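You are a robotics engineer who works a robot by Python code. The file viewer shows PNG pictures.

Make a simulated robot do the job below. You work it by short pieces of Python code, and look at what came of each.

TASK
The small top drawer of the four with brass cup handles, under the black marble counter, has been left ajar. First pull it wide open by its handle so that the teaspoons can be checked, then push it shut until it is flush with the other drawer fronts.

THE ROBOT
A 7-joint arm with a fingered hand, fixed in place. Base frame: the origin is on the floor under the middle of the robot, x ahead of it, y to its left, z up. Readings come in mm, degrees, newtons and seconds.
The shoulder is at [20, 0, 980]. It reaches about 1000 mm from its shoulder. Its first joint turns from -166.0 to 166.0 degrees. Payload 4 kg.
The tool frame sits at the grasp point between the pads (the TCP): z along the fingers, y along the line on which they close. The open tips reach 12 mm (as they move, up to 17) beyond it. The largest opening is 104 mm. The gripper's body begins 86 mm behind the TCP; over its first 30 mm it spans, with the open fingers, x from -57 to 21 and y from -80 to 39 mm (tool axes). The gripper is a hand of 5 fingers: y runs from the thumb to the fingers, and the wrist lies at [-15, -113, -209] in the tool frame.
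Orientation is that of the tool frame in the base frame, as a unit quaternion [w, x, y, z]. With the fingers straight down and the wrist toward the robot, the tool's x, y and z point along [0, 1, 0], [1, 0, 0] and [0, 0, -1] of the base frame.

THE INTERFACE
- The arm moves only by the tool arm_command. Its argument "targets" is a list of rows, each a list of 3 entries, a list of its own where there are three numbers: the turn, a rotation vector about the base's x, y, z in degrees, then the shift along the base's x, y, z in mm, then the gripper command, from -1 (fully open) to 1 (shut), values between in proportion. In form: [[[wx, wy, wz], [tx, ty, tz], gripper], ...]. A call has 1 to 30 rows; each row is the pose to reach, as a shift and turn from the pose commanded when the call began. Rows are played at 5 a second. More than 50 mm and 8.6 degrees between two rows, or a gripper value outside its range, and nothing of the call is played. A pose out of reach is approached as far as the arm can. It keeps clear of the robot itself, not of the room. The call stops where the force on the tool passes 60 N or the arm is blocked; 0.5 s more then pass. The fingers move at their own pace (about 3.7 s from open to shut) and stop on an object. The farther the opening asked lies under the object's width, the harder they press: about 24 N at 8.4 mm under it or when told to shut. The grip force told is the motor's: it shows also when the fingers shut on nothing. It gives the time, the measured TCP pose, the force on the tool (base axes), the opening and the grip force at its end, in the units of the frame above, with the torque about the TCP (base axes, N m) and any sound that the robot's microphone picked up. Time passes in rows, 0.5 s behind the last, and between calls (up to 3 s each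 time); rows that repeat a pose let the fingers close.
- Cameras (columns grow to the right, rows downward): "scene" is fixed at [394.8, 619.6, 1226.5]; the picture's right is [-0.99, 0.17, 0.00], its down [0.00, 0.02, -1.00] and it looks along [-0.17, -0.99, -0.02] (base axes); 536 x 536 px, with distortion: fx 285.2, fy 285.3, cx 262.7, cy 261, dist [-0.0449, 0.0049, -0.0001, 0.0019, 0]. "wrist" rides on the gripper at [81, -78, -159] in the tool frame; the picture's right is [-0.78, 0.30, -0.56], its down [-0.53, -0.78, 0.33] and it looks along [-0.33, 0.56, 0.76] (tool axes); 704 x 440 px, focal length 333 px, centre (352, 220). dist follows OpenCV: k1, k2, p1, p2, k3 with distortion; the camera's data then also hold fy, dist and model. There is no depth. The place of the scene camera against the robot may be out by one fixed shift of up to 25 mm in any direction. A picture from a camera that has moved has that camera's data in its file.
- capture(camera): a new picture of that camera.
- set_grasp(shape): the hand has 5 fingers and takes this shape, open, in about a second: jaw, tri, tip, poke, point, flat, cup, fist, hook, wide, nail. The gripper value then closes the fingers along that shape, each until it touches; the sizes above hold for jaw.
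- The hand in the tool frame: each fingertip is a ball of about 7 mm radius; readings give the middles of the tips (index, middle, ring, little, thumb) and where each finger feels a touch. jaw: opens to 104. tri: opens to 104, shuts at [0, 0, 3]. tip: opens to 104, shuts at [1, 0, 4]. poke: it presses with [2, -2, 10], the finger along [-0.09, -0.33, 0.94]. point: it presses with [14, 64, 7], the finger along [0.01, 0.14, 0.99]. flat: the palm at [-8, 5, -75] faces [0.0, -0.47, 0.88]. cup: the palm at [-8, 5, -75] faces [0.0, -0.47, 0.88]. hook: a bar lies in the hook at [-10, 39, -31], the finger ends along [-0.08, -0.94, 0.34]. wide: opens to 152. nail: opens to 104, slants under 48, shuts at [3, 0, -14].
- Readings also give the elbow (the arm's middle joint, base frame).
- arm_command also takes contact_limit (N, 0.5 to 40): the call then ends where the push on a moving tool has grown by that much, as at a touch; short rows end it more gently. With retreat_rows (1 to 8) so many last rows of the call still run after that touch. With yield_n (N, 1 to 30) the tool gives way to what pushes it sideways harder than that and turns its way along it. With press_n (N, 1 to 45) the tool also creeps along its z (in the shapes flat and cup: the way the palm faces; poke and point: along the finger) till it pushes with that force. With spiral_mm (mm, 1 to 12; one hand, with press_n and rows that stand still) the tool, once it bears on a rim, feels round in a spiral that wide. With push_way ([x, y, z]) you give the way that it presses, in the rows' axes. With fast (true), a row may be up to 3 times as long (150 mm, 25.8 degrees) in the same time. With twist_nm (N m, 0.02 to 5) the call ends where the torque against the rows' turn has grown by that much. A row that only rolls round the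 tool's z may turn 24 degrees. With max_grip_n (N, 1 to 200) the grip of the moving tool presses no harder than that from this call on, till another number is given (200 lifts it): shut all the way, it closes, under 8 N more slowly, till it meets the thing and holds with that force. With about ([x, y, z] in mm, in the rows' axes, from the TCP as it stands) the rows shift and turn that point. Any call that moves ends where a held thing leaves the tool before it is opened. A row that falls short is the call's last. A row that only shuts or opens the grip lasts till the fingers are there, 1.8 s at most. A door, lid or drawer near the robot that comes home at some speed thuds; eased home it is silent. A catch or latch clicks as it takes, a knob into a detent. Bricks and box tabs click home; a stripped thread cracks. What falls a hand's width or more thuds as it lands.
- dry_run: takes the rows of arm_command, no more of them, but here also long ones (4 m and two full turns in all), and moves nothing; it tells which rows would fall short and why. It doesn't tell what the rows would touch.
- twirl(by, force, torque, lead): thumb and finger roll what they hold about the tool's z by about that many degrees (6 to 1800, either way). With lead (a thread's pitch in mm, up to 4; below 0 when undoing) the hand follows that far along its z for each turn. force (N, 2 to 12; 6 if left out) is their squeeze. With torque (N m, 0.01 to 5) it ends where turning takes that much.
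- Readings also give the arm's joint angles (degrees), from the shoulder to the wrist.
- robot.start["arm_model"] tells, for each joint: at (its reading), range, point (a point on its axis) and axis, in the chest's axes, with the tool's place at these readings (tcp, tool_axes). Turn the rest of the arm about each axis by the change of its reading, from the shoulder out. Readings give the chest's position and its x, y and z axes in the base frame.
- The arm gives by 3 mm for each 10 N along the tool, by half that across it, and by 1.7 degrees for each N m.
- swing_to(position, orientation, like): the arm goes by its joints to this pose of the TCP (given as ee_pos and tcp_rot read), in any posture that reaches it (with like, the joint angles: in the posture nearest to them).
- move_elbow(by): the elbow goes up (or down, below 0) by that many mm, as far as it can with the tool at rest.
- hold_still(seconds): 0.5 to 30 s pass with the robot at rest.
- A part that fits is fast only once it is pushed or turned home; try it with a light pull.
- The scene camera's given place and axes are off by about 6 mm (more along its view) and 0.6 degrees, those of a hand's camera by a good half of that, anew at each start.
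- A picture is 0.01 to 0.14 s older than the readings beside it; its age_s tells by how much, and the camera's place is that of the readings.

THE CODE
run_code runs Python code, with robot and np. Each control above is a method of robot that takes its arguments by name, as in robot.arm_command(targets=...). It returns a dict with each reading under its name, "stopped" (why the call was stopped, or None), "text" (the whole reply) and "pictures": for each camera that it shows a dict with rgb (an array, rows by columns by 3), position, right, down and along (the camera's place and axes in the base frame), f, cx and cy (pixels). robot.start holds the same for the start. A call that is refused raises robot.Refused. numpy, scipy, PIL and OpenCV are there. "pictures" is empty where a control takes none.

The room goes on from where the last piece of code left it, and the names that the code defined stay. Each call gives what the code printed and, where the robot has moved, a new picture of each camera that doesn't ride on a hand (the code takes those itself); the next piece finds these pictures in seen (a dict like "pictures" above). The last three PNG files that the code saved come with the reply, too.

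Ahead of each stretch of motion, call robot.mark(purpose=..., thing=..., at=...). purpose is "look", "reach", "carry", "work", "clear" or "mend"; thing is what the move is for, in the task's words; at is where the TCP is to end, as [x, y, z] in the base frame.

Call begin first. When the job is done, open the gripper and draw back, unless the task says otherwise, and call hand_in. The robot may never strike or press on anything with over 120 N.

Request:
begin()

```text
The code runs in /workdir/runs/start0.
t: 0.0
ee_pos: [-120.3, -494.7, 868.8]
tcp_rot: [0.0, 0.707, 0.707, 0.0]
contact_force: [0.7, 0.1, -0.4]
wrist_torque: [-0.01, 0.0, 0.0]
opening: 103.7
grasp_force: 0.0
shape: jaw
fingertips: [[6.0, 57.9, 2.8], [-11.3, 59.0, 4.3], [-28.0, 59.9, 0.6], [-42.9, 56.4, -19.5], [0.6, -58.7, 1.9]]
joint angles: [117.5, 40.0, 1.6, 80.7, 32.3, 79.5, -128.0]
elbow: [-93.5, -216.9, 1271.5]
chest position: [0.0, 0.0, 980.3]
chest axes: [[1.0, 0.0, 0.0], [0.0, 1.0, 0.0], [0.0, 0.0, 1.0]]
at 0 s; pictures: scene
```

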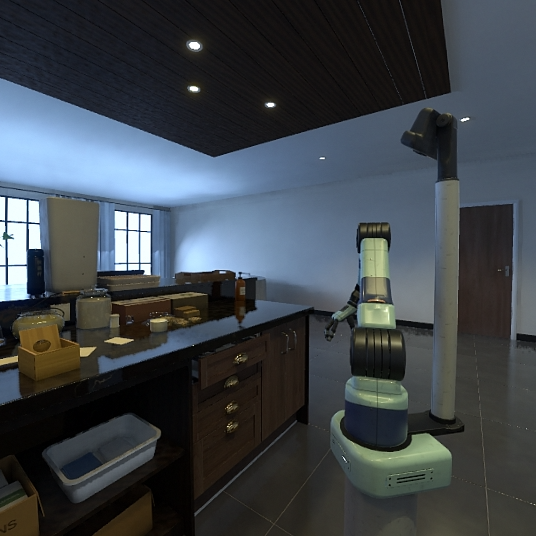

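```python
from PIL import Image
import cv2
print({k:v for k,v in robot.start.items() if k not in('pictures','text')})
p=robot.start['pictures']['scene']
print({k:v for k,v in p.items() if k!='rgb'})
def gam(a,g=0.6): return (255*(a/255.)**g).astype(np.uint8)
im=Image.fromarray(gam(p['rgb'])).crop((170,290,350,510)).resize((900,1100),Image.BICUBIC); im.save('a.png')
w=robot.capture(camera='wrist')
pw=w['pictures']['wrist']
print({k:v for k,v in pw.items() if k!='rgb'})
Image.fromarray(pw['rgb']).save('w.png')
```

```text
{'stopped': None, 't': 0.0, 'ee_pos': [-120.3, -494.7, 868.8], 'tcp_rot': [0.0, 0.707, 0.707, 0.0], 'contact_force': [0.7, 0.1, -0.4], 'wrist_torque': [-0.01, 0.0, 0.0], 'opening': 103.7, 'grasp_force': 0.0, 'shape': 'jaw', 'fingertips': [[6.0, 57.9, 2.8], [-11.3, 59.0, 4.3], [-28.0, 59.9, 0.6], [-42.9, 56.4, -19.5], [0.6, -58.7, 1.9]], 'joint angles': [117.5, 40.0, 1.6, 80.7, 32.3, 79.5, -128.0], 'elbow': [-93.5, -216.9, 1271.5], 'chest position': [0.0, 0.0, 980.3], 'chest axes': [[1.0, 0.0, 0.0], [0.0, 1.0, 0.0], [0.0, 0.0, 1.0]], 'arm_model': {'at': [117.51, 39.96, 1.57, 80.68, 32.29, 79.5, -127.96], 'range': [[-164.0, 164.0], [-84.0, 118.0], [-147.0, 147.0], [2.0, 152.0], [-164.0, 164.0], [-115.0, 115.0], [-172.0, 172.0]], 'point': [[20.0, 0.0, -190.0], [20.0, 0.0, 0.0], [-13.8, -64.9, 87.4], [-92.7, -216.4, 291.3], [-138.1, -310.7, 229.3], [-234.6, -511.1, 97.7], [-192.5, -511.1, 41.8]], 'axis': [[0.0, 0.0, -1.0], [0.8869, -0.462, 0.0], [-0.2967, -0.5696, 0.7665], [0.8963, -0.4431, 0.0176], [-0.3733, -0.7753, -0.5094], [0.6298, -0.615, 0.4745], [0.6018, 0.0001, -0.7986]], 'slides': [False, False, False, False, False, False, False], 'tcp': [-121.1, -496.1, -111.5], 'tool_axes': [[-0.0001, 1.0, 0.0], [1.0, 0.0001, 0.0], [0.0, 0.0, -1.0]]}}
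{'position': array([ 394.8,  619.6, 1226.5]), 'right': array([-0.9859,  0.1672,  0.    ]), 'down': array([ 0.0034,  0.0199, -0.9998]), 'along': array([-0.1672, -0.9857, -0.0202]), 'f': 285.2, 'cx': 262.7, 'cy': 261.0, 'fy': 285.3, 'dist': array([-0.0449,  0.0049, -0.0001,  0.0019,  0.    ]), 'model': 'radial', 'age_s': 0.065}
{'position': array([-200.2, -414. , 1028.1]), 'right': array([ 0.2965, -0.7764,  0.5562]), 'down': array([-0.7771, -0.5347, -0.332 ]), 'along': array([ 0.5552, -0.3336, -0.7618]), 'f': 332.9, 'cx': 352.0, 'cy': 220.0, 'age_s': 0.027}
at 0 s; pictures: a.png, w.png
```

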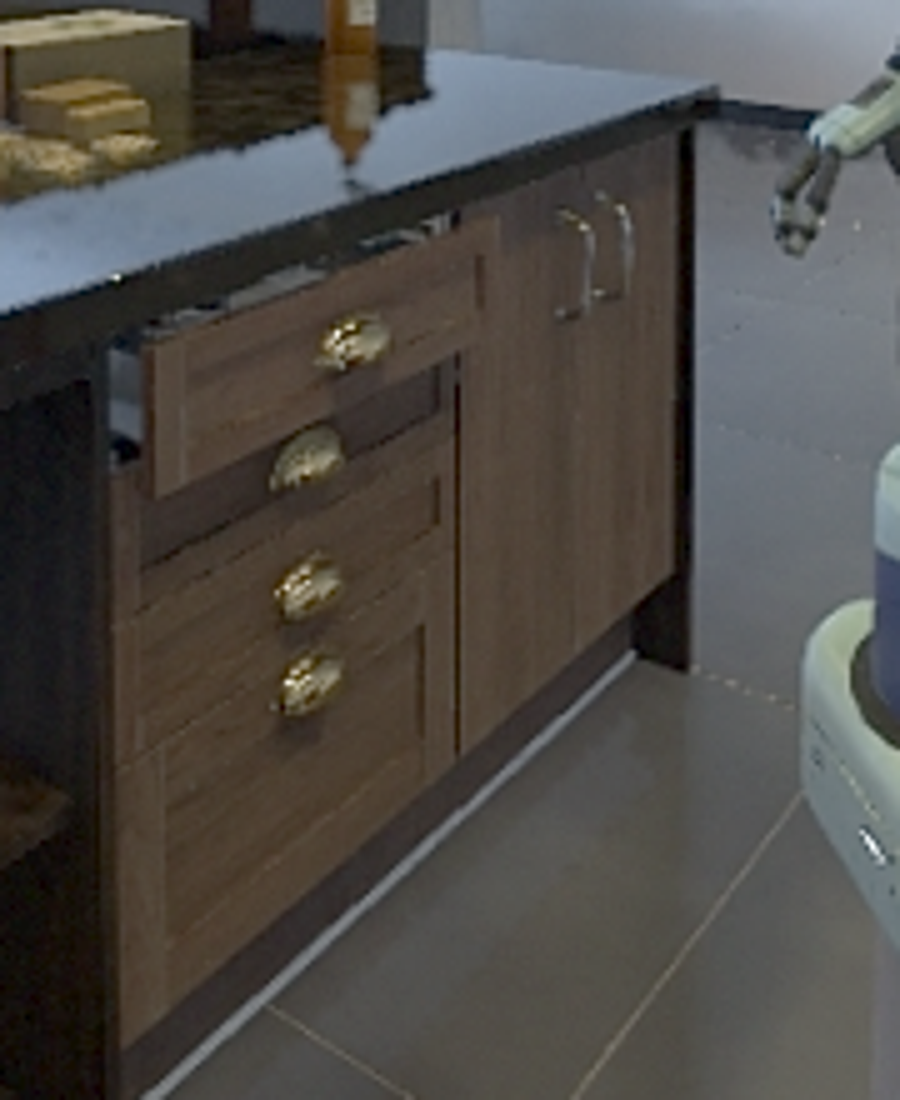

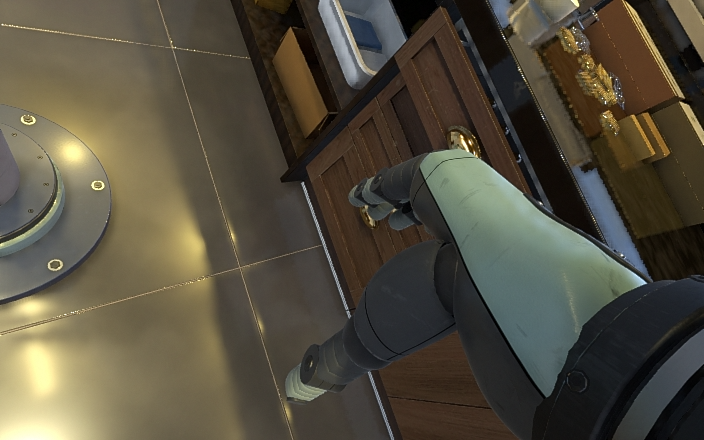

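```python
from scipy.spatial.transform import Rotation as Rot
def ray(p,u,v):
    if 'dist' in p:
        K=np.array([[p['f'],0,p['cx']],[0,p['fy'],p['cy']],[0,0,1]])
        x,y=cv2.undistortPoints(np.array([[[u,v]]],float),K,np.array(p['dist']))[0,0]
    else: x,y=(u-p['cx'])/p['f'],(v-p['cy'])/p['f']
    d=np.array(p['along'])+x*np.array(p['right'])+y*np.array(p['down'])
    return np.array(p['position'],float),d/np.linalg.norm(d)
def tri(*rs):
    A=np.zeros((3,3));b=np.zeros(3)
    for o,d in rs:
        M=np.eye(3)-np.outer(d,d);A+=M;b+=M@o
    X=np.linalg.solve(A,b)
    return X.round(1),[round(float(np.linalg.norm(np.cross(X-o,d))),1) for o,d in rs]
def proj(p,X):
    d=np.array(X,float)-p['position'];z=d@p['along'];x=d@p['right']/z;y=d@p['down']/z
    if 'dist' in p:
        k1,k2,p1,p2,k3=p['dist'];r2=x*x+y*y;s=1+k1*r2+k2*r2*r2
        x,y=x*s+2*p1*x*y+p2*(r2+2*x*x),y*s+p1*(r2+2*y*y)+2*p2*x*y
    return np.array([p['cx']+p['f']*x,p['cy']+p.get('fy',p['f'])*y])
def crop(p,box,s,name,g=0.7):
    Image.fromarray(gam(p['rgb'],g)).crop(box).resize((int((box[2]-box[0])*s),int((box[3]-box[1])*s)),Image.BICUBIC).save(name)
ps0=p;pw0=pw
crop(pw,(330,0,560,260),4,'w.png')
crop(p,(180,325,280,445),9,'a.png')
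```

```text
at 0 s; pictures: w.png, a.png
```

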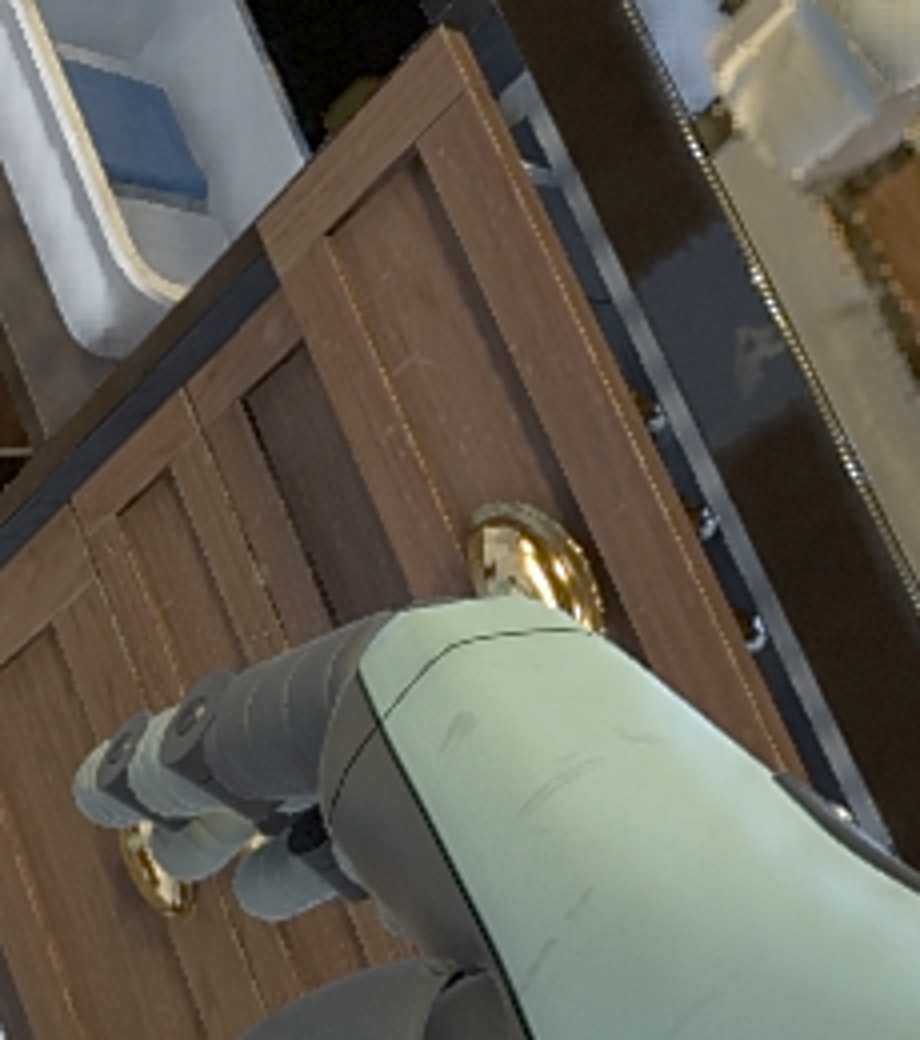

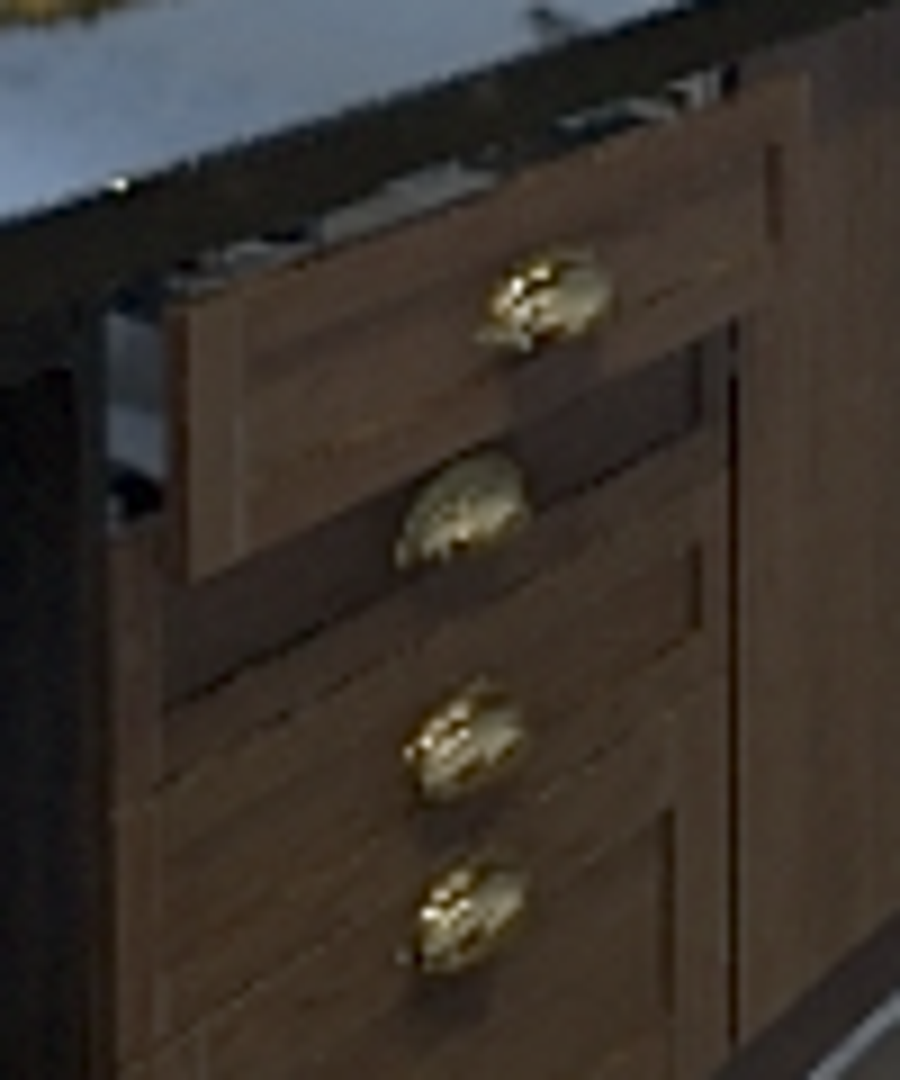

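```python
S=lambda x,y: ray(ps0,180+x/9-.5,325+y/9-.5)
W=lambda x,y: ray(pw0,330+x/4-.5,y/4-.5)
print('top left',tri(S(188,307),W(443,27)))
print('bot left',tri(S(190,583),W(258,225)))
print('2nd bot left',tri(S(115,812),W(185,388)))
print('3rd bot left',tri(S(120,1075),W(72,503)))
print('handle',tri(S(548,300),W(540,580)))
print('handle4',tri(S(468,915),W(158,870)))
def onz(r,z): o,d=r; return (o+d*(z-o[2])/d[2]).round(1)
for z in (830,850,870):
  print(z,onz(S(188,307),z),onz(S(808,72),z),onz(W(443,27),z),onz(W(785,770),z))
S2=lambda x,y: ray(ps0,170+x/5-.5,290+y/5-.5)
print('floor line',onz(S2(150,1095),0),onz(S2(635,655),0), onz(ray(pw0,303,184),0),onz(ray(pw0,391,438),0))
```

```text
top left (array([ 451. , -528.9,  805.5]), [8.0, 8.0])
bot left (array([ 451.5, -527.9,  682.2]), [6.2, 6.2])
2nd bot left (array([ 489.1, -567.8,  557.1]), [5.9, 5.9])
3rd bot left (array([ 489.6, -568.1,  430.8]), [4.6, 4.6])
handle (array([ 277.1, -687.1,  746.3]), [4.0, 4.0])
handle4 (array([ 315.5, -743.6,  384.7]), [6.4, 6.4])
830 [ 450.7 -483.3  830. ] [ 118.7 -807.1  830. ] [ 359.1 -510.8  830. ] [ 146.1 -723.9  830. ]
850 [ 447.9 -427.7  850. ] [ 132.6 -735.2  850. ] [ 302.7 -501.1  850. ] [ 111.1 -692.6  850. ]
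870 [ 445.1 -372.1  870. ] [ 146.6 -663.2  870. ] [ 246.2 -491.3  870. ] [  76.1 -661.3  870. ]
floor line [ 480.4 -722.     0. ] [ -196.6 -1373.8     0. ] [ 557.9 -619.5    0. ] [ -109.  -1285.4     0. ]
at 0 s; pictures: none, as the robot has not moved
```

```python
am=robot.start['arm_model']
def fk(q):
    R=np.eye(3);t=np.zeros(3);pts=[]
    for i in range(7):
        a=np.array(am['axis'][i]);a/=np.linalg.norm(a);pt=np.array(am['point'][i])
        pts.append(R@pt+t+[0,0,980.3])
        Ri=Rot.from_rotvec(a*np.radians(q[i]-am['at'][i])).as_matrix()
        t=R@(pt-Ri@pt)+t;R=R@Ri
    return R@np.array(am['tcp'])+t+[0,0,980.3],R@np.array(am['tool_axes']).T,pts
def Rq(q): return Rot.from_quat([q[1],q[2],q[3],q[0]]).as_matrix()
n=np.array([-1,1,0])/2**.5; tt=np.array([-1,-1,0])/2**.5; up=np.array([0,0,1.])
def Rpalm(pitch):
    a=np.radians(pitch); z=-n*np.cos(a)+up*np.sin(a); x=tt; return np.column_stack([x,np.cross(z,x),z])
from scipy.optimize import least_squares
def ik(P,R,q0):
    q0=np.array(q0,float)
    def f(q):
        p_,R_,_=fk(q); return np.r_[p_-P,300*Rot.from_matrix(R_@R.T).as_rotvec(),0.02*(q-q0)]
    return least_squares(f,q0).x
last=robot.start
P0=np.array(last['ee_pos']);R0=Rq(last['tcp_rot'])
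H=np.array([275,-700,745.])
P1=H+n*150+up*(-25);R1=Rpalm(20)
rv=Rot.from_matrix(R1@R0.T).as_rotvec(degrees=True);print(P1,rv,np.linalg.norm(rv))
for r in (rv,rv-360*rv/np.linalg.norm(rv)):
    q=am['at']
    for s in np.linspace(0,1,21)[1:]:
        q=ik(P0+(P1-P0)*s,Rot.from_rotvec(r*s,degrees=True).as_matrix()@R0,q)
        if round(s*20)%4==0: print(q.round(0),fk(q)[2][3].round(0),fk(q)[2][5].round(0))
    print(robot.dry_run(targets=[[list(r*s),list((P1-P0)*s),-1] for s in np.linspace(0,1,29)[1:]])['text'])
```

```text
[ 168.93398282 -593.93398282  720.        ] [-119.95728636   49.68793492   83.99499617] 154.64087690167466
[ 116.   32.    9.   98.   34.   54. -154.] [ -69. -184. 1301.] [-143. -467. 1058.]
[ 123.   33.   26.  111.   44.   25. -191.] [ -95. -175. 1297.] [ -72. -419. 1007.]
[ 143.   59.   57.  118.   29.   -8. -220.] [-239. -194. 1179.] [ -26. -387.  930.]
[ 145.   83.   61.  115.   -3.  -19. -237.] [-287. -219. 1027.] [  -1. -384.  840.]
[ 145.  105.   65.  103.  -35.  -10. -253.] [-280. -211.  883.] [  13. -417.  755.]
every row is in reach
fingertips at the last pose, as now bent (base frame): [[180.0, -616.0, 666.0], [193.0, -604.0, 666.0], [202.0, -590.0, 664.0], [200.0, -566.0, 660.0], [155.0, -582.0, 776.0]]
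[114.  55.   0.  68.  42.  92. -91.] [-107. -284. 1198.] [-235. -576.  991.]
[114.  66.   2.  66.  57.  94. -59.] [-121. -317. 1135.] [-227. -581.  883.]
[114.  71.   5.  76.  74.  85. -34.] [-126. -328. 1105.] [-184. -532.  790.]
[113.  71.  10.  91.  94.  70. -17.] [-119. -332. 1102.] [-100. -463.  745.]
[109.  70.  20. 103. 124.  53.  -4.] [ -95. -338. 1111.] [  13. -417.  755.]
every row is in reach
fingertips at the last pose, as now bent (base frame): [[180.0, -616.0, 666.0], [193.0, -604.0, 666.0], [202.0, -590.0, 664.0], [200.0, -566.0, 660.0], [155.0, -582.0, 776.0]]
at 0 s; pictures: scene
```

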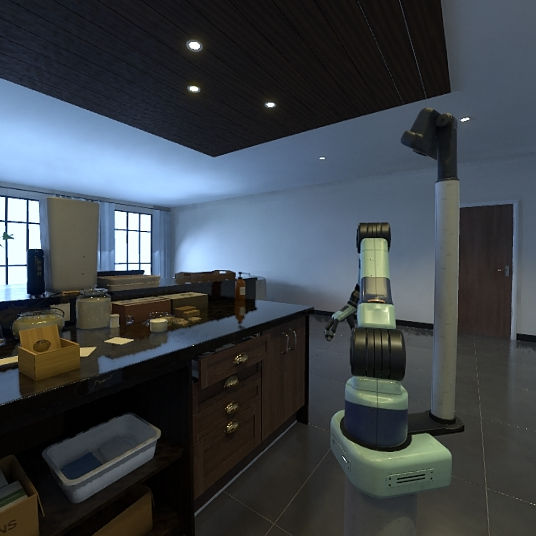

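```python
rng=np.array(am['range'])
def ikb(P,R,q0,w=0.02):
    q0=np.clip(np.array(q0,float),rng[:,0]+.1,rng[:,1]-.1)
    def f(q):
        p_,R_,_=fk(q); return np.r_[p_-P,300*Rot.from_matrix(R_@R.T).as_rotvec(),w*(q-q0)]
    r=least_squares(f,q0,bounds=(rng[:,0],rng[:,1]));return r.x,np.linalg.norm(r.fun[:6])
for pitch in (10,20):
  for q in ([109,70,20,103,124,53,-4],[109,70,20,103,-56,-53,-170]):
    print(pitch)
    for d in (150,0,100,200,300,400):
        q,e=ikb(H+n*d,Rpalm(pitch),q);print(d,q.round(0),round(e,1),fk(q)[2][3].round(0),fk(q)[2][5].round(0))
```

```text
10
150 [107.  60.  20. 107. 125.  40.   2.] 0.0 [ -78. -314. 1171.] [  20. -424.  820.]
0 [ 96.  68.  25.  84. 126.  27.   9.] 0.0 [ -15. -350. 1124.] [ 126. -530.  820.]
100 [103.  62.  22. 100. 127.  36.   4.] 0.0 [ -56. -327. 1159.] [  55. -459.  820.]
200 [112.  58.  18. 113. 121.  44.   1.] 0.0 [ -99. -300. 1181.] [ -15. -388.  820.]
300 [121.  56.  13. 122. 112.  52.  -1.] 0.0 [-142. -270. 1193.] [ -86. -318.  820.]
400 [130.  55.   5. 126.  98.  59.  -2.] 0.0 [-181. -236. 1200.] [-157. -247.  820.]
10
150 [  99.   58.   11.  107.  -54.  -46. -172.] 0.0 [ -32. -318. 1182.] [  20. -424.  820.]
0 [  89.   66.   15.   84.  -54.  -32. -163.] 0.0 [  24. -346. 1137.] [ 126. -530.  820.]
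100 [  96.   60.   12.  100.  -53.  -42. -170.] 0.0 [ -13. -327. 1170.] [  55. -459.  820.]
200 [ 100.   56.    5.  113.  -57.  -53. -172.] 0.0 [ -33. -311. 1192.] [ -15. -388.  820.]
300 [  98.   56.  -11.  122.  -62.  -69. -172.] 0.0 [ -24. -310. 1195.] [ -86. -318.  820.]
400 [  91.   64.  -34.  126.  -66.  -93. -172.] 0.0 [  12. -341. 1148.] [-157. -247.  820.]
20
150 [109.  66.  21. 105. 124.  52.  -3.] 0.0 [ -94. -328. 1134.] [  13. -417.  780.]
0 [ 97.  73.  25.  83. 128.  38.   3.] 0.0 [ -23. -360. 1093.] [ 119. -523.  780.]
100 [105.  68.  23.  99. 127.  47.  -1.] 0.0 [ -71. -340. 1123.] [  48. -452.  780.]
200 [113.  65.  19. 111. 120.  56.  -4.] 0.0 [-117. -315. 1142.] [ -22. -382.  780.]
300 [122.  63.  12. 119. 110.  63.  -5.] 0.0 [-161. -286. 1153.] [ -93. -311.  780.]
400 [131.  62.   4. 123.  97.  70.  -6.] 0.0 [-201. -253. 1158.] [-164. -240.  780.]
20
150 [  93.   63.    2.  105.  -50.  -64. -172.] 0.0 [   2. -339. 1152.] [  13. -417.  780.]
0 [  84.   69.    7.   83.  -46.  -48. -164.] 0.0 [  57. -354. 1115.] [ 119. -523.  780.]
100 [  90.   65.    4.   99.  -48.  -58. -170.] 0.0 [  20. -343. 1143.] [  48. -452.  780.]
200 [  93.   62.   -4.  111.  -52.  -71. -172.] 0.0 [   3. -336. 1157.] [ -22. -382.  780.]
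300 [  91.   65.  -19.  119.  -56.  -88. -172.] 0.0 [  14. -343. 1143.] [ -93. -311.  780.]
400 [  88.   75.  -37.  123.  -59. -110. -172.] 0.0 [  33. -366. 1080.] [-164. -240.  780.]
at 0 s; pictures: none, as the robot has not moved
```

```python
def smooth(N,acc=0.2):
    u=(np.arange(N)+.5)/N; v=np.minimum(1,np.minimum(u,1-u)/acc); s=np.cumsum(v); return s/s[-1]
def show(r):
    for k in ('t','stopped','ee_pos','tcp_rot','contact_force','wrist_torque','opening','grasp_force','fingertips','joint angles'):
        print(k,r.get(k))
def wcap(name='w.png'):
    pw=robot.capture(camera='wrist')['pictures']['wrist']
    Image.fromarray(gam(pw['rgb'],.8)).resize((1408,880),Image.BICUBIC).save(name);return pw
P1=H+n*140+up*(-15);R1=Rpalm(15)
rv=Rot.from_matrix(R1@R0.T).as_rotvec(degrees=True);rv=rv-360*rv/np.linalg.norm(rv)
ss=smooth(30,0.15)
rows=[[list(rv*s),list((P1-P0)*s),-1] for s in ss]
print(np.linalg.norm(rv)*np.diff(ss).max())
d=robot.dry_run(targets=rows);print(d['text'])
if 'every row is in reach' in d['text']:
    robot.mark(purpose='reach',thing='brass cup handle of the small top drawer',at=list(P1))
    last=robot.arm_command(targets=rows);print(last['text'])
    pw1=wcap()
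```

```text
8.097775343868538
every row is in reach
fingertips at the last pose, as now bent (base frame): [[184.0, -619.0, 674.0], [196.0, -608.0, 674.0], [206.0, -593.0, 673.0], [203.0, -569.0, 670.0], [166.0, -593.0, 787.0]]
t: 6.5
ee_pos: [174.6, -601.4, 731.2]
tcp_rot: [-0.304, 0.233, -0.56, 0.735]
contact_force: [0.6, 0.4, 0.0]
wrist_torque: [-0.01, -0.01, 0.03]
opening: 103.7
grasp_force: 0.0
shape: jaw
fingertips: [[6.0, 57.9, 2.8], [-11.3, 59.0, 4.3], [-28.0, 59.9, 0.6], [-42.9, 56.4, -19.5], [0.6, -58.7, 1.9]]
joint angles: [105.7, 65.1, 18.5, 103.7, 125.5, 47.5, -0.1]
elbow: [-71.4, -331.1, 1138.3]
joints allow a turn about the tool's z of: [170.0, -40.0]
chest position: [0.0, 0.0, 980.3]
chest axes: [[1.0, 0.0, 0.0], [0.0, 1.0, 0.0], [0.0, 0.0, 1.0]]
at 6 s; pictures: scene, w.png
```

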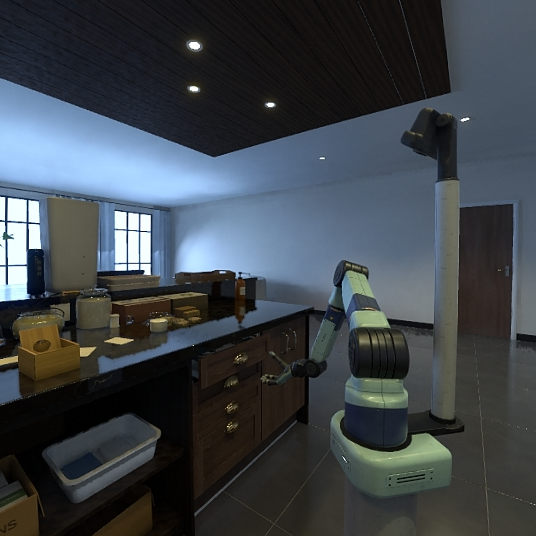

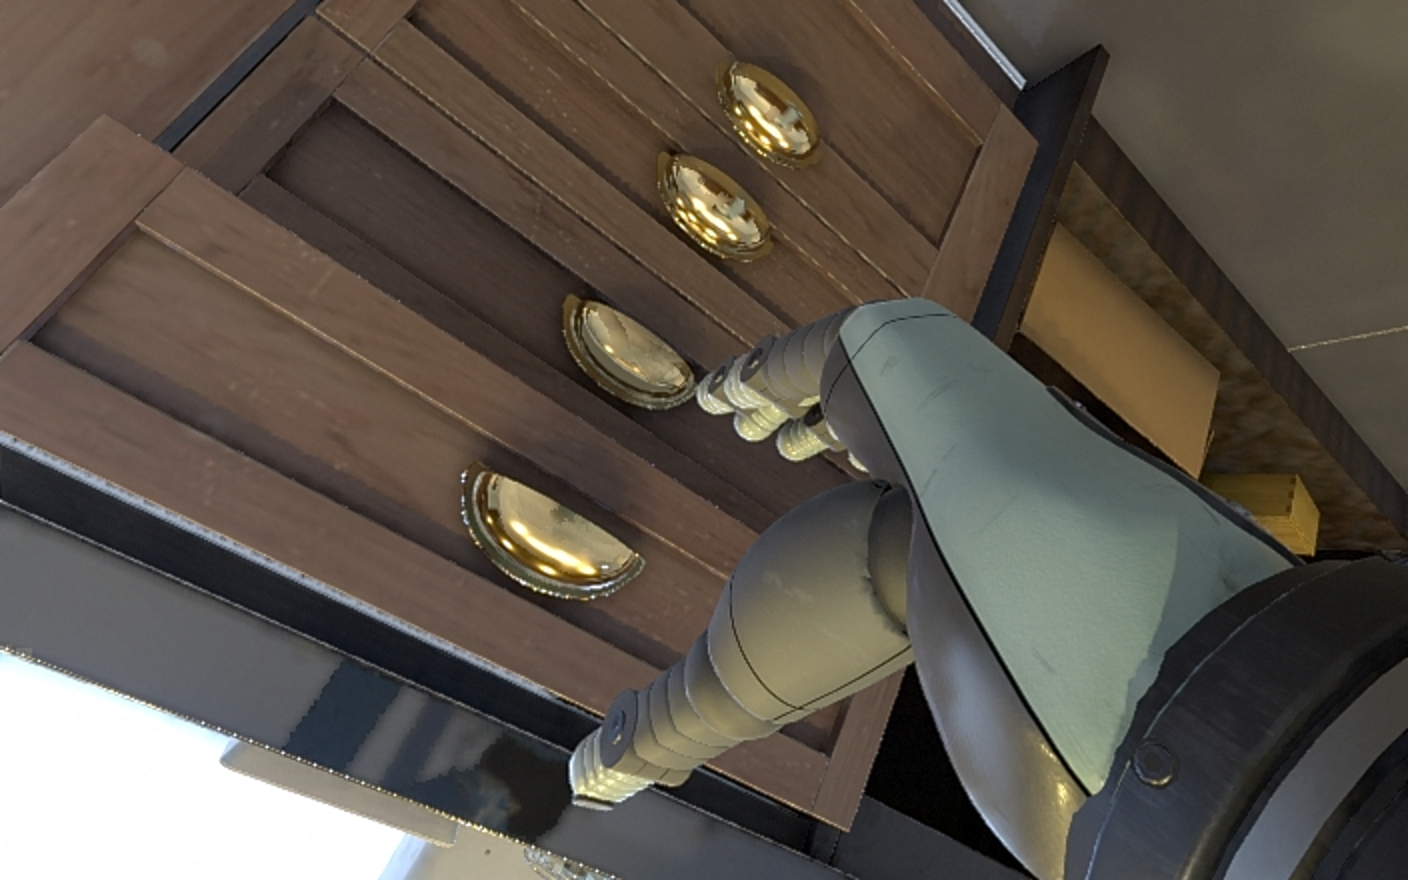

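```python
W1=lambda x,y: ray(pw1,x/2-.5,y/2-.5)
B=np.array([tt,n,up])  # cabinet coords: t (right), n (out), z
def C(X): return (B@np.array(X)).round(1)
def T(name,*rs):
    X,e=tri(*rs);print(name,X,C(X),e);return X
T('top left',W(443,27),W1(848,831))
T('inner top left',W(417,145),W1(830,755))
T('handle left end',W(472,520),W1(645,563))
T('bottom left of the lowest',ray(pw0,306,167),W1(1037,145))
T('top left S',S(188,307),W1(848,831))
T('2nd bot right S',S(730,485),W1(318,12))
print(C(pw1['position']),C(last['ee_pos']))
def onn(r,nn):
    o,d=r; return C(o+d*(nn-o@n)/(d@n))
def rect(p,nn,t0,t1,z0,z1,s,name,g=.75):
    ts=np.arange(t0,t1,1/s);zs=np.arange(z1,z0,-1/s)
    TT,ZZ=np.meshgrid(ts,zs);X=TT[...,None]*tt+nn*n+ZZ[...,None]*up
    uv=proj(p,X.reshape(-1,3)).reshape(2,*TT.shape).astype(np.float32)
    im=gam(cv2.remap(p['rgb'],uv[0],uv[1],cv2.INTER_CUBIC),g).copy()
    st=50 if t1-t0>300 else 10
    for t in range(int(np.ceil(t0/st)*st),t1,st):
        x=int((t-t0)*s);cv2.line(im,(x,0),(x,12),(255,255,0),1);cv2.putText(im,str(t),(x-10,26),0,.4,(255,255,0))
    for z in range(int(np.ceil(z0/st)*st),z1,st):
        y=int((z1-z)*s);cv2.line(im,(0,y),(12,y),(255,255,0),1);cv2.putText(im,str(z),(14,y+4),0,.4,(255,255,0))
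    Image.fromarray(im).save(name)
rect(pw1,-693,0,620,500,880,2,'r1.png')
rect(pw0,-693,0,620,500,880,2,'r0.png')
crop(pw1,(215,215,335,315),9,'w.png')
```

```text
top left [ 486.4 -539.9  787.4] [  37.8 -725.7  787.4] [7.4, 7.4]
inner top left [ 465.5 -564.4  752.6] [  69.9 -728.2  752.6] [7.1, 7.1]
handle left end [ 320.6 -673.5  713.7] [ 249.5 -702.9  713.7] [7.4, 7.4]
bottom left of the lowest [ 697.7 -612.8  -81.9] [ -60.  -926.7  -81.9] [2.5, 2.5]
top left S [ 454.7 -549.2  796.8] [  66.8 -709.9  796.8] [8.9, 8.9]
2nd bot right S [ 146.3 -919.5  543.6] [ 546.7 -753.6  543.6] [0.8, 0.8]
[ 383.  -374.8  765.1] [ 301.8 -548.7  731.2]
at 6 s; pictures: r1.png, r0.png, w.png
```

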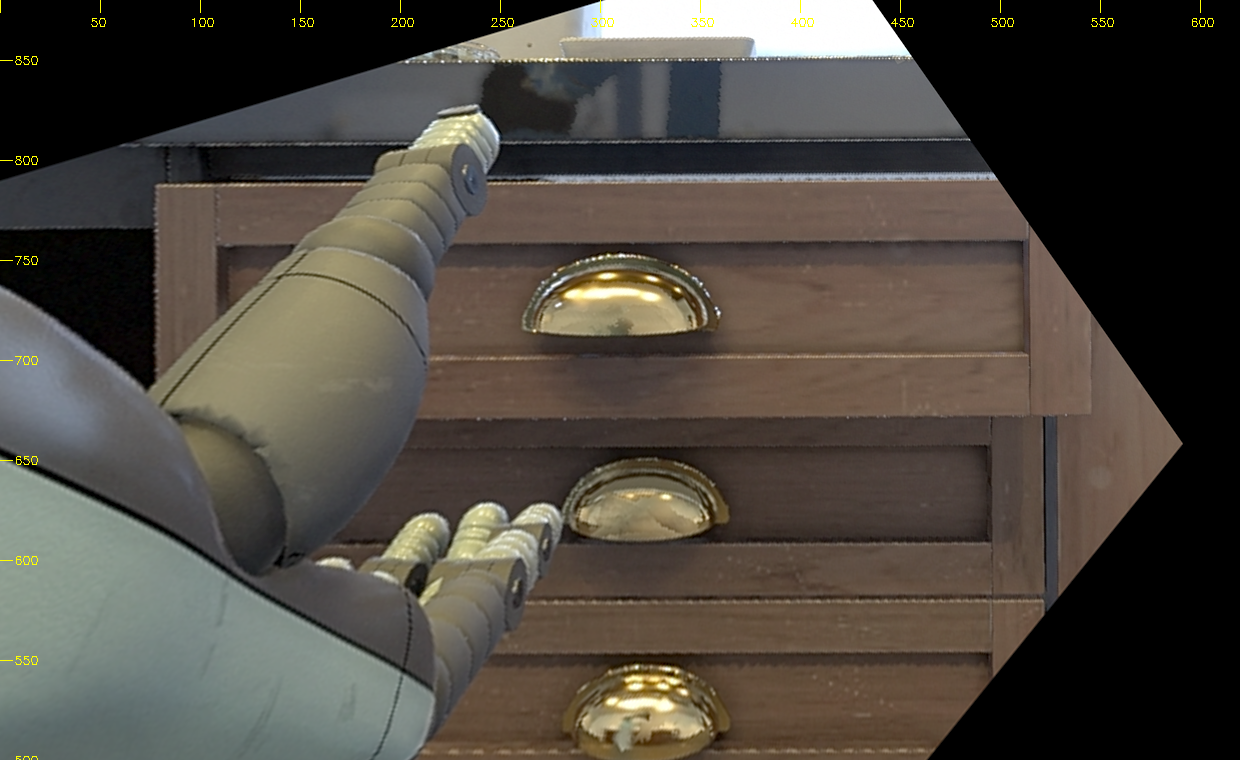

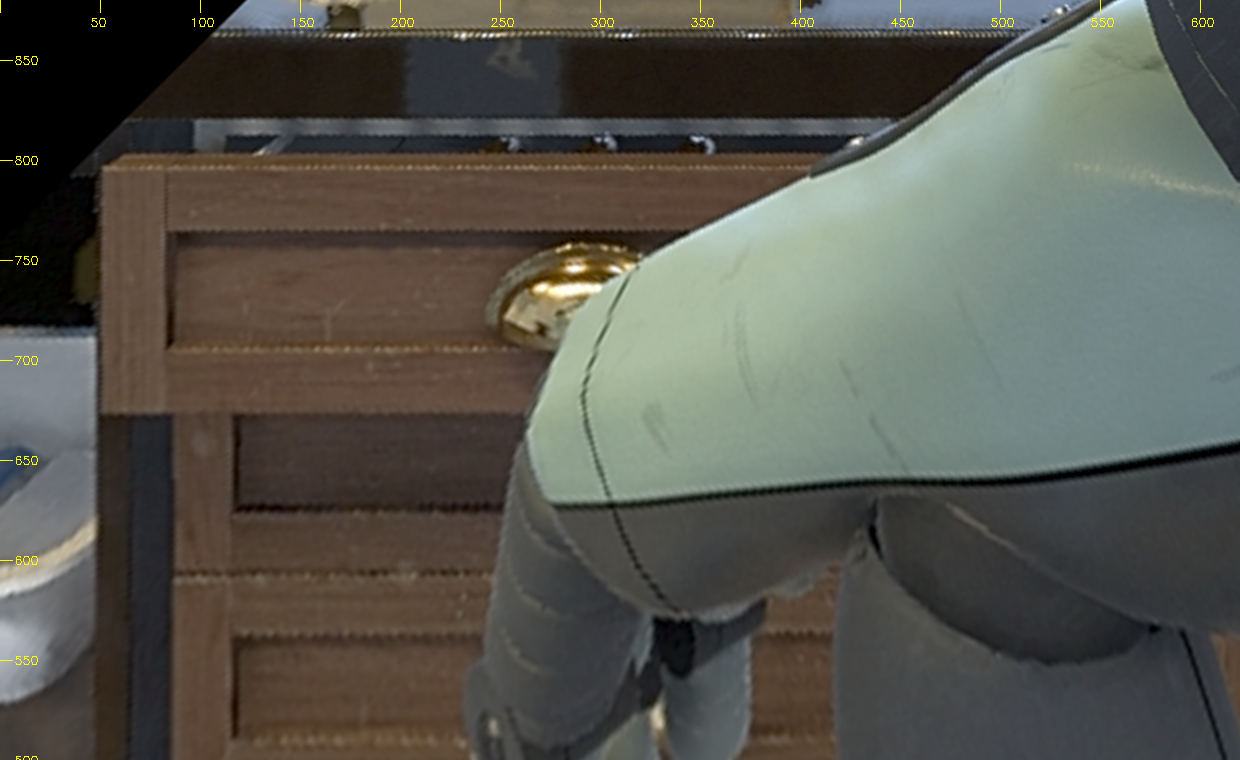

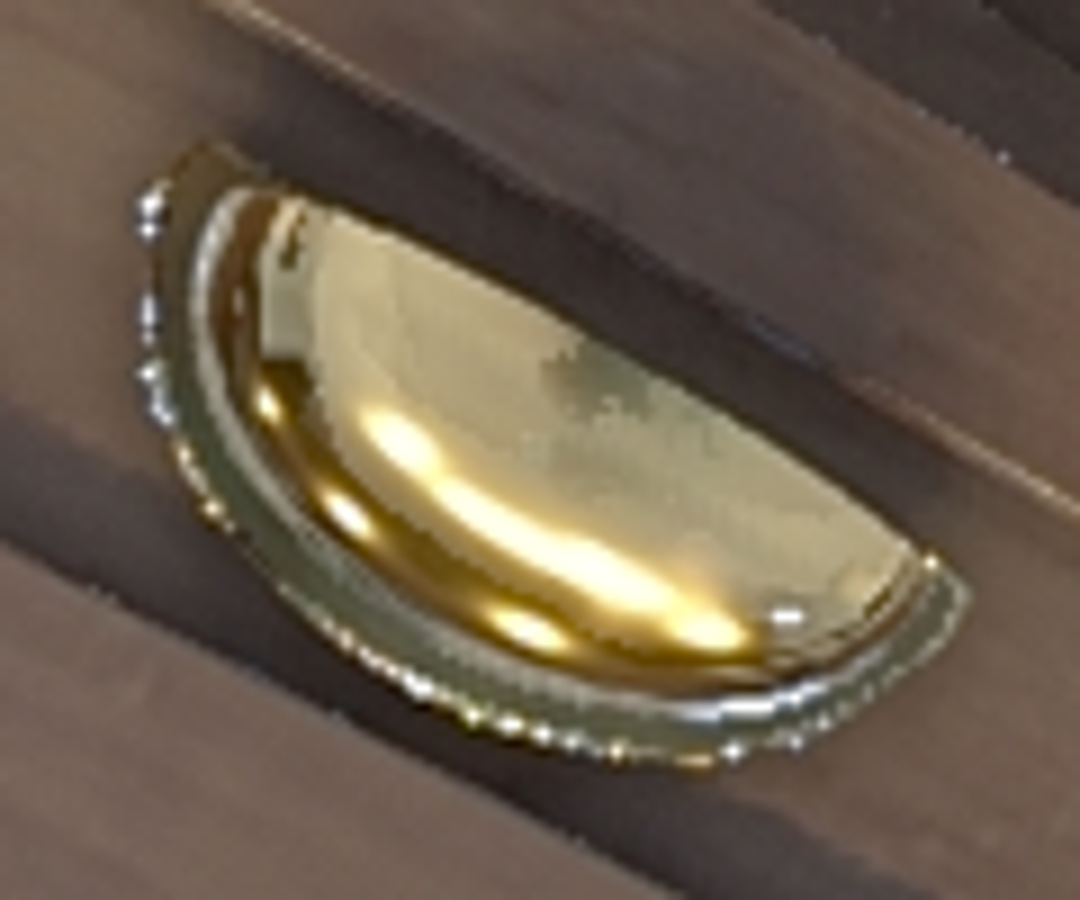

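```python
ps1=seen['scene'];r1=last
robot.mark(purpose='reach',thing='brass cup handle of the small top drawer',at=list(P1))
last=robot.set_grasp(shape='hook');print(last['text'])
pw2=wcap();r2=last
ps2=robot.capture(camera='scene')['pictures']['scene']
crop(ps1,(220,330,320,410),10,'s1.png')
crop(ps2,(220,330,320,410),10,'s2.png')
for r,pp in((r1,ps1),(r2,ps2)):
  for f in r['fingertips']:
    X=np.array(r['ee_pos'])+Rq(r['tcp_rot'])@f
    print(C(X),((proj(pp,X)+.5-[220,330])*10).round(0),((proj(pw2,X)+.5)*2).round(0))
```

```text
t: 8.1
ee_pos: [174.2, -601.3, 731.2]
tcp_rot: [-0.304, 0.233, -0.56, 0.735]
contact_force: [0.4, 0.6, 0.2]
wrist_torque: [-0.01, 0.02, 0.0]
opening: 39.8
grasp_force: 0.0
shape: hook
fingertips: [[9.0, 34.9, -14.5], [-9.8, 40.0, -8.0], [-28.2, 32.9, -13.9], [-46.6, 23.5, -28.4], [49.2, 49.1, -43.4]]
joint angles: [105.8, 65.1, 18.5, 103.7, 125.5, 47.6, -0.1]
elbow: [-70.5, -334.4, 1138.3]
chest position: [0.0, 0.0, 980.3]
chest axes: [[1.0, 0.0, 0.0], [0.0, 1.0, 0.0], [0.0, 0.0, 1.0]]
[ 307.9 -566.7  676.1] [437. 488.] [731. 407.]
[ 290.6 -568.5  675.4] [411. 502.] [767. 434.]
[ 273.9 -565.1  673.5] [395. 522.] [810. 453.]
[ 259.  -544.8  671.6] [413. 551.] [881. 466.]
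[ 302.3 -535.   788.3] [488. 260.] [618. 780.]
[ 311.1 -543.6  693.7] [484. 460.] [736. 437.]
[ 292.3 -551.2  690.5] [445. 477.] [774. 463.]
[ 273.9 -543.6  695.7] [435. 484.] [824. 506.]
[ 255.5 -527.2  700.9] [442. 497.] [896. 551.]
[ 351.3 -519.5  672.5] [578. 488.] [698. 271.]
at 8 s; pictures: scene, w.png, s1.png, s2.png
```

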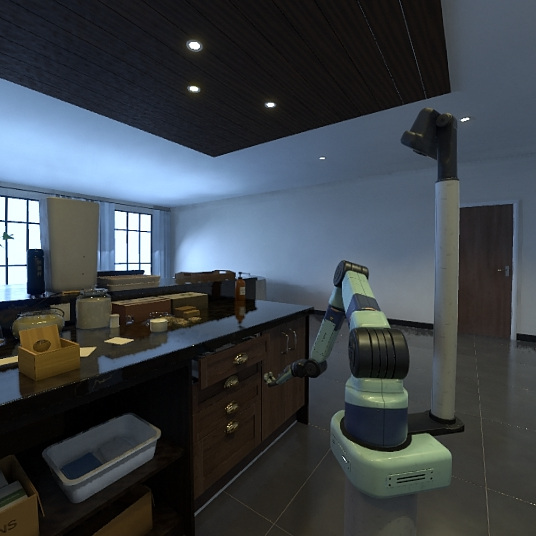

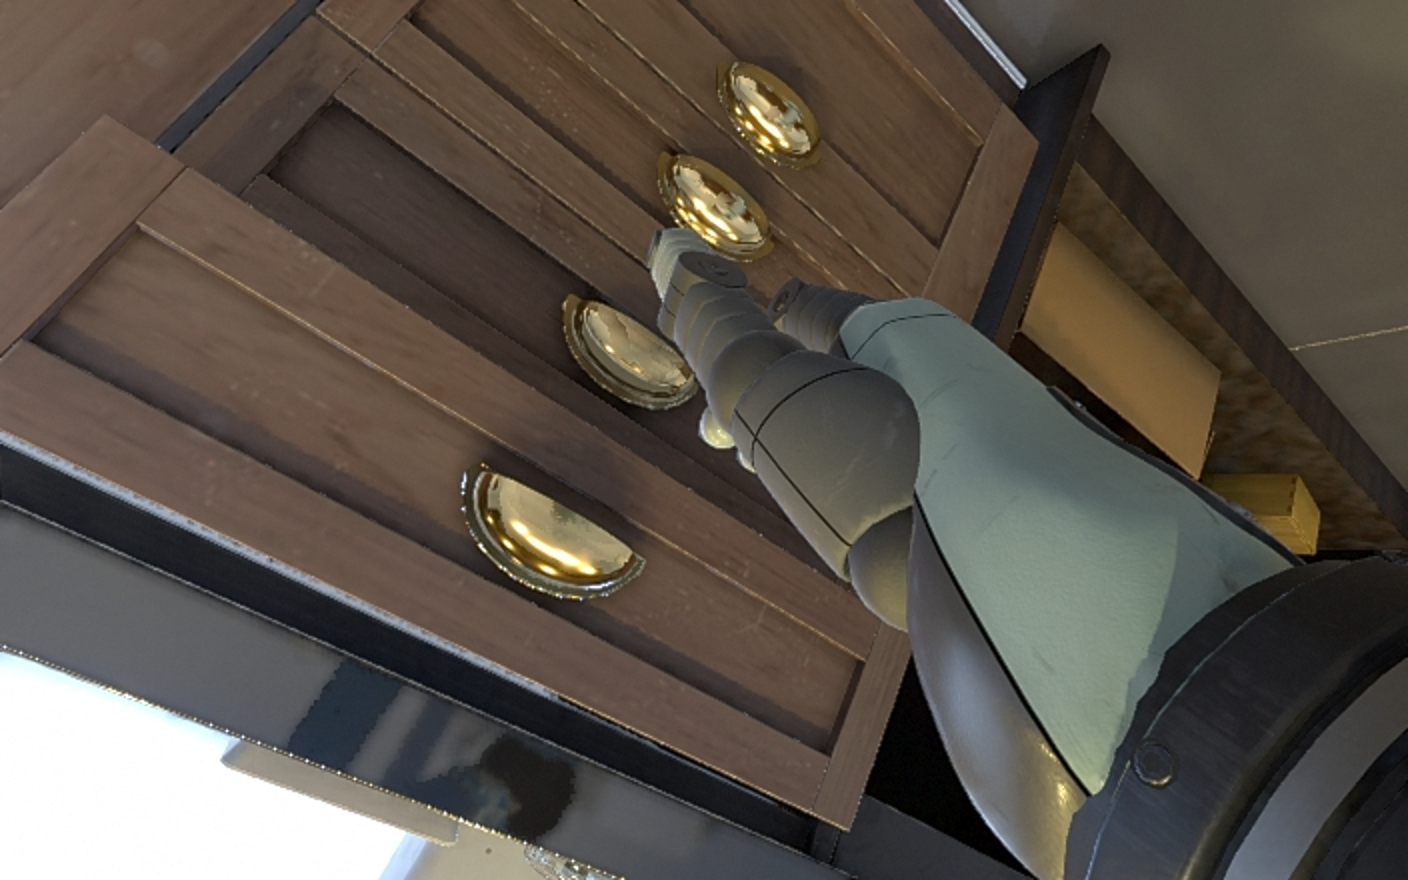

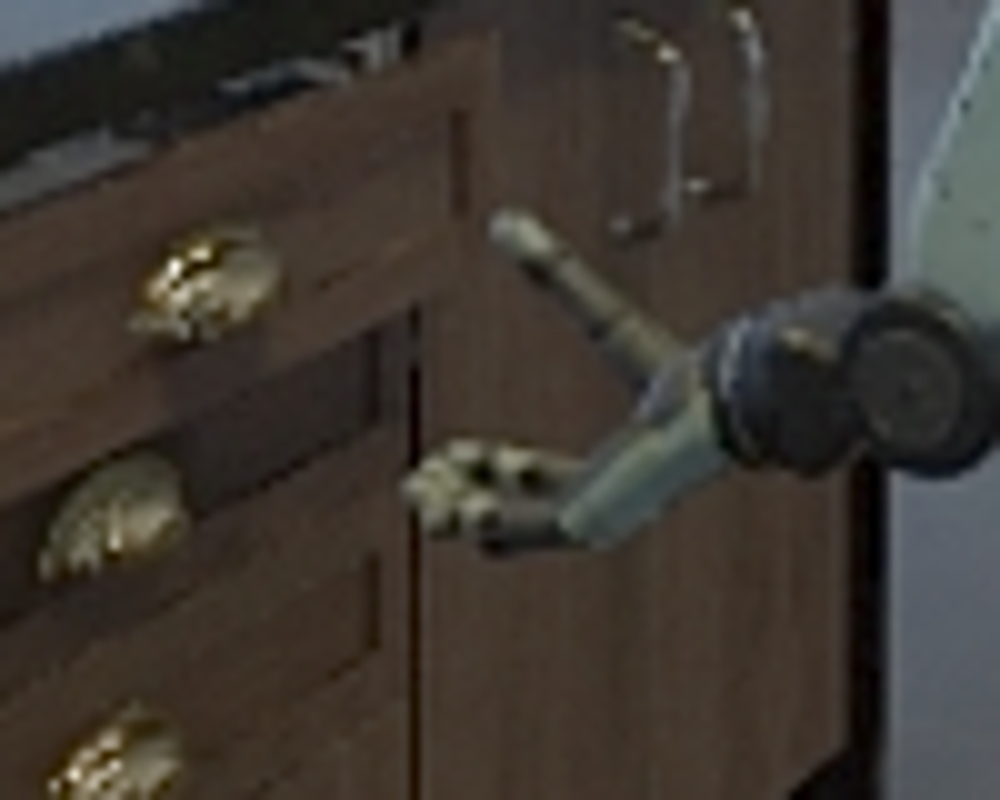

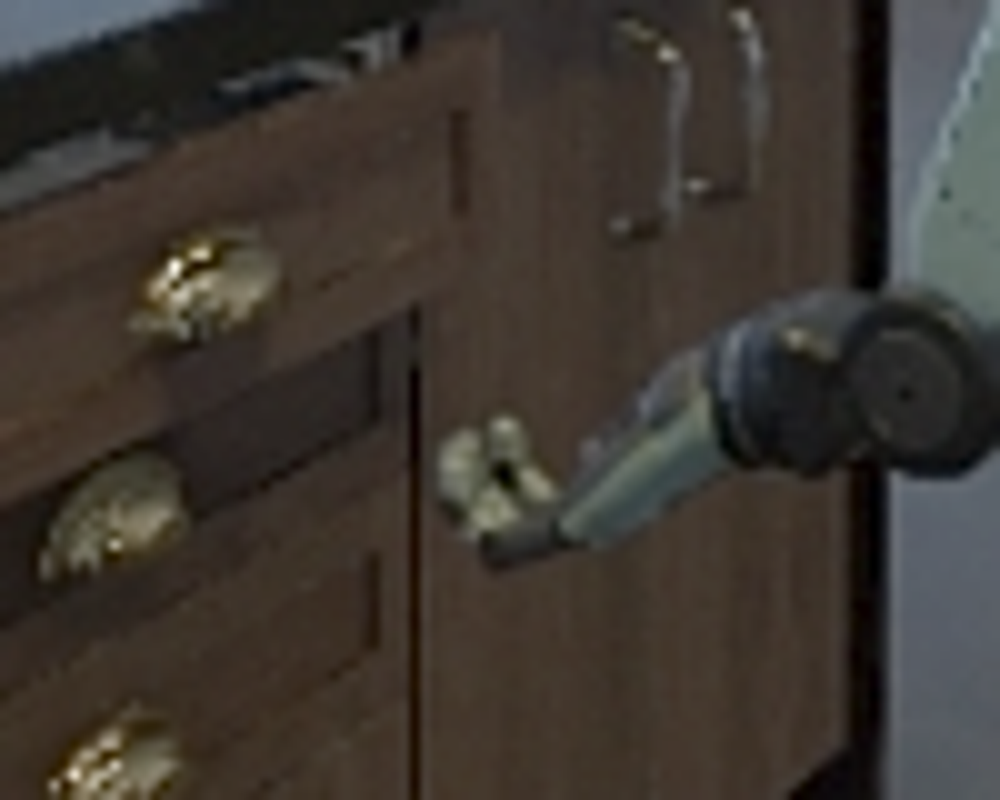

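```python
crop(pw1,(270,160,450,420),5,'w.png')
rect(pw2,-693,60,570,580,820,3,'r1.png')
rect(pw0,-693,30,400,560,820,3,'r0.png')
```

```text
at 8 s; pictures: w.png, r1.png, r0.png
```

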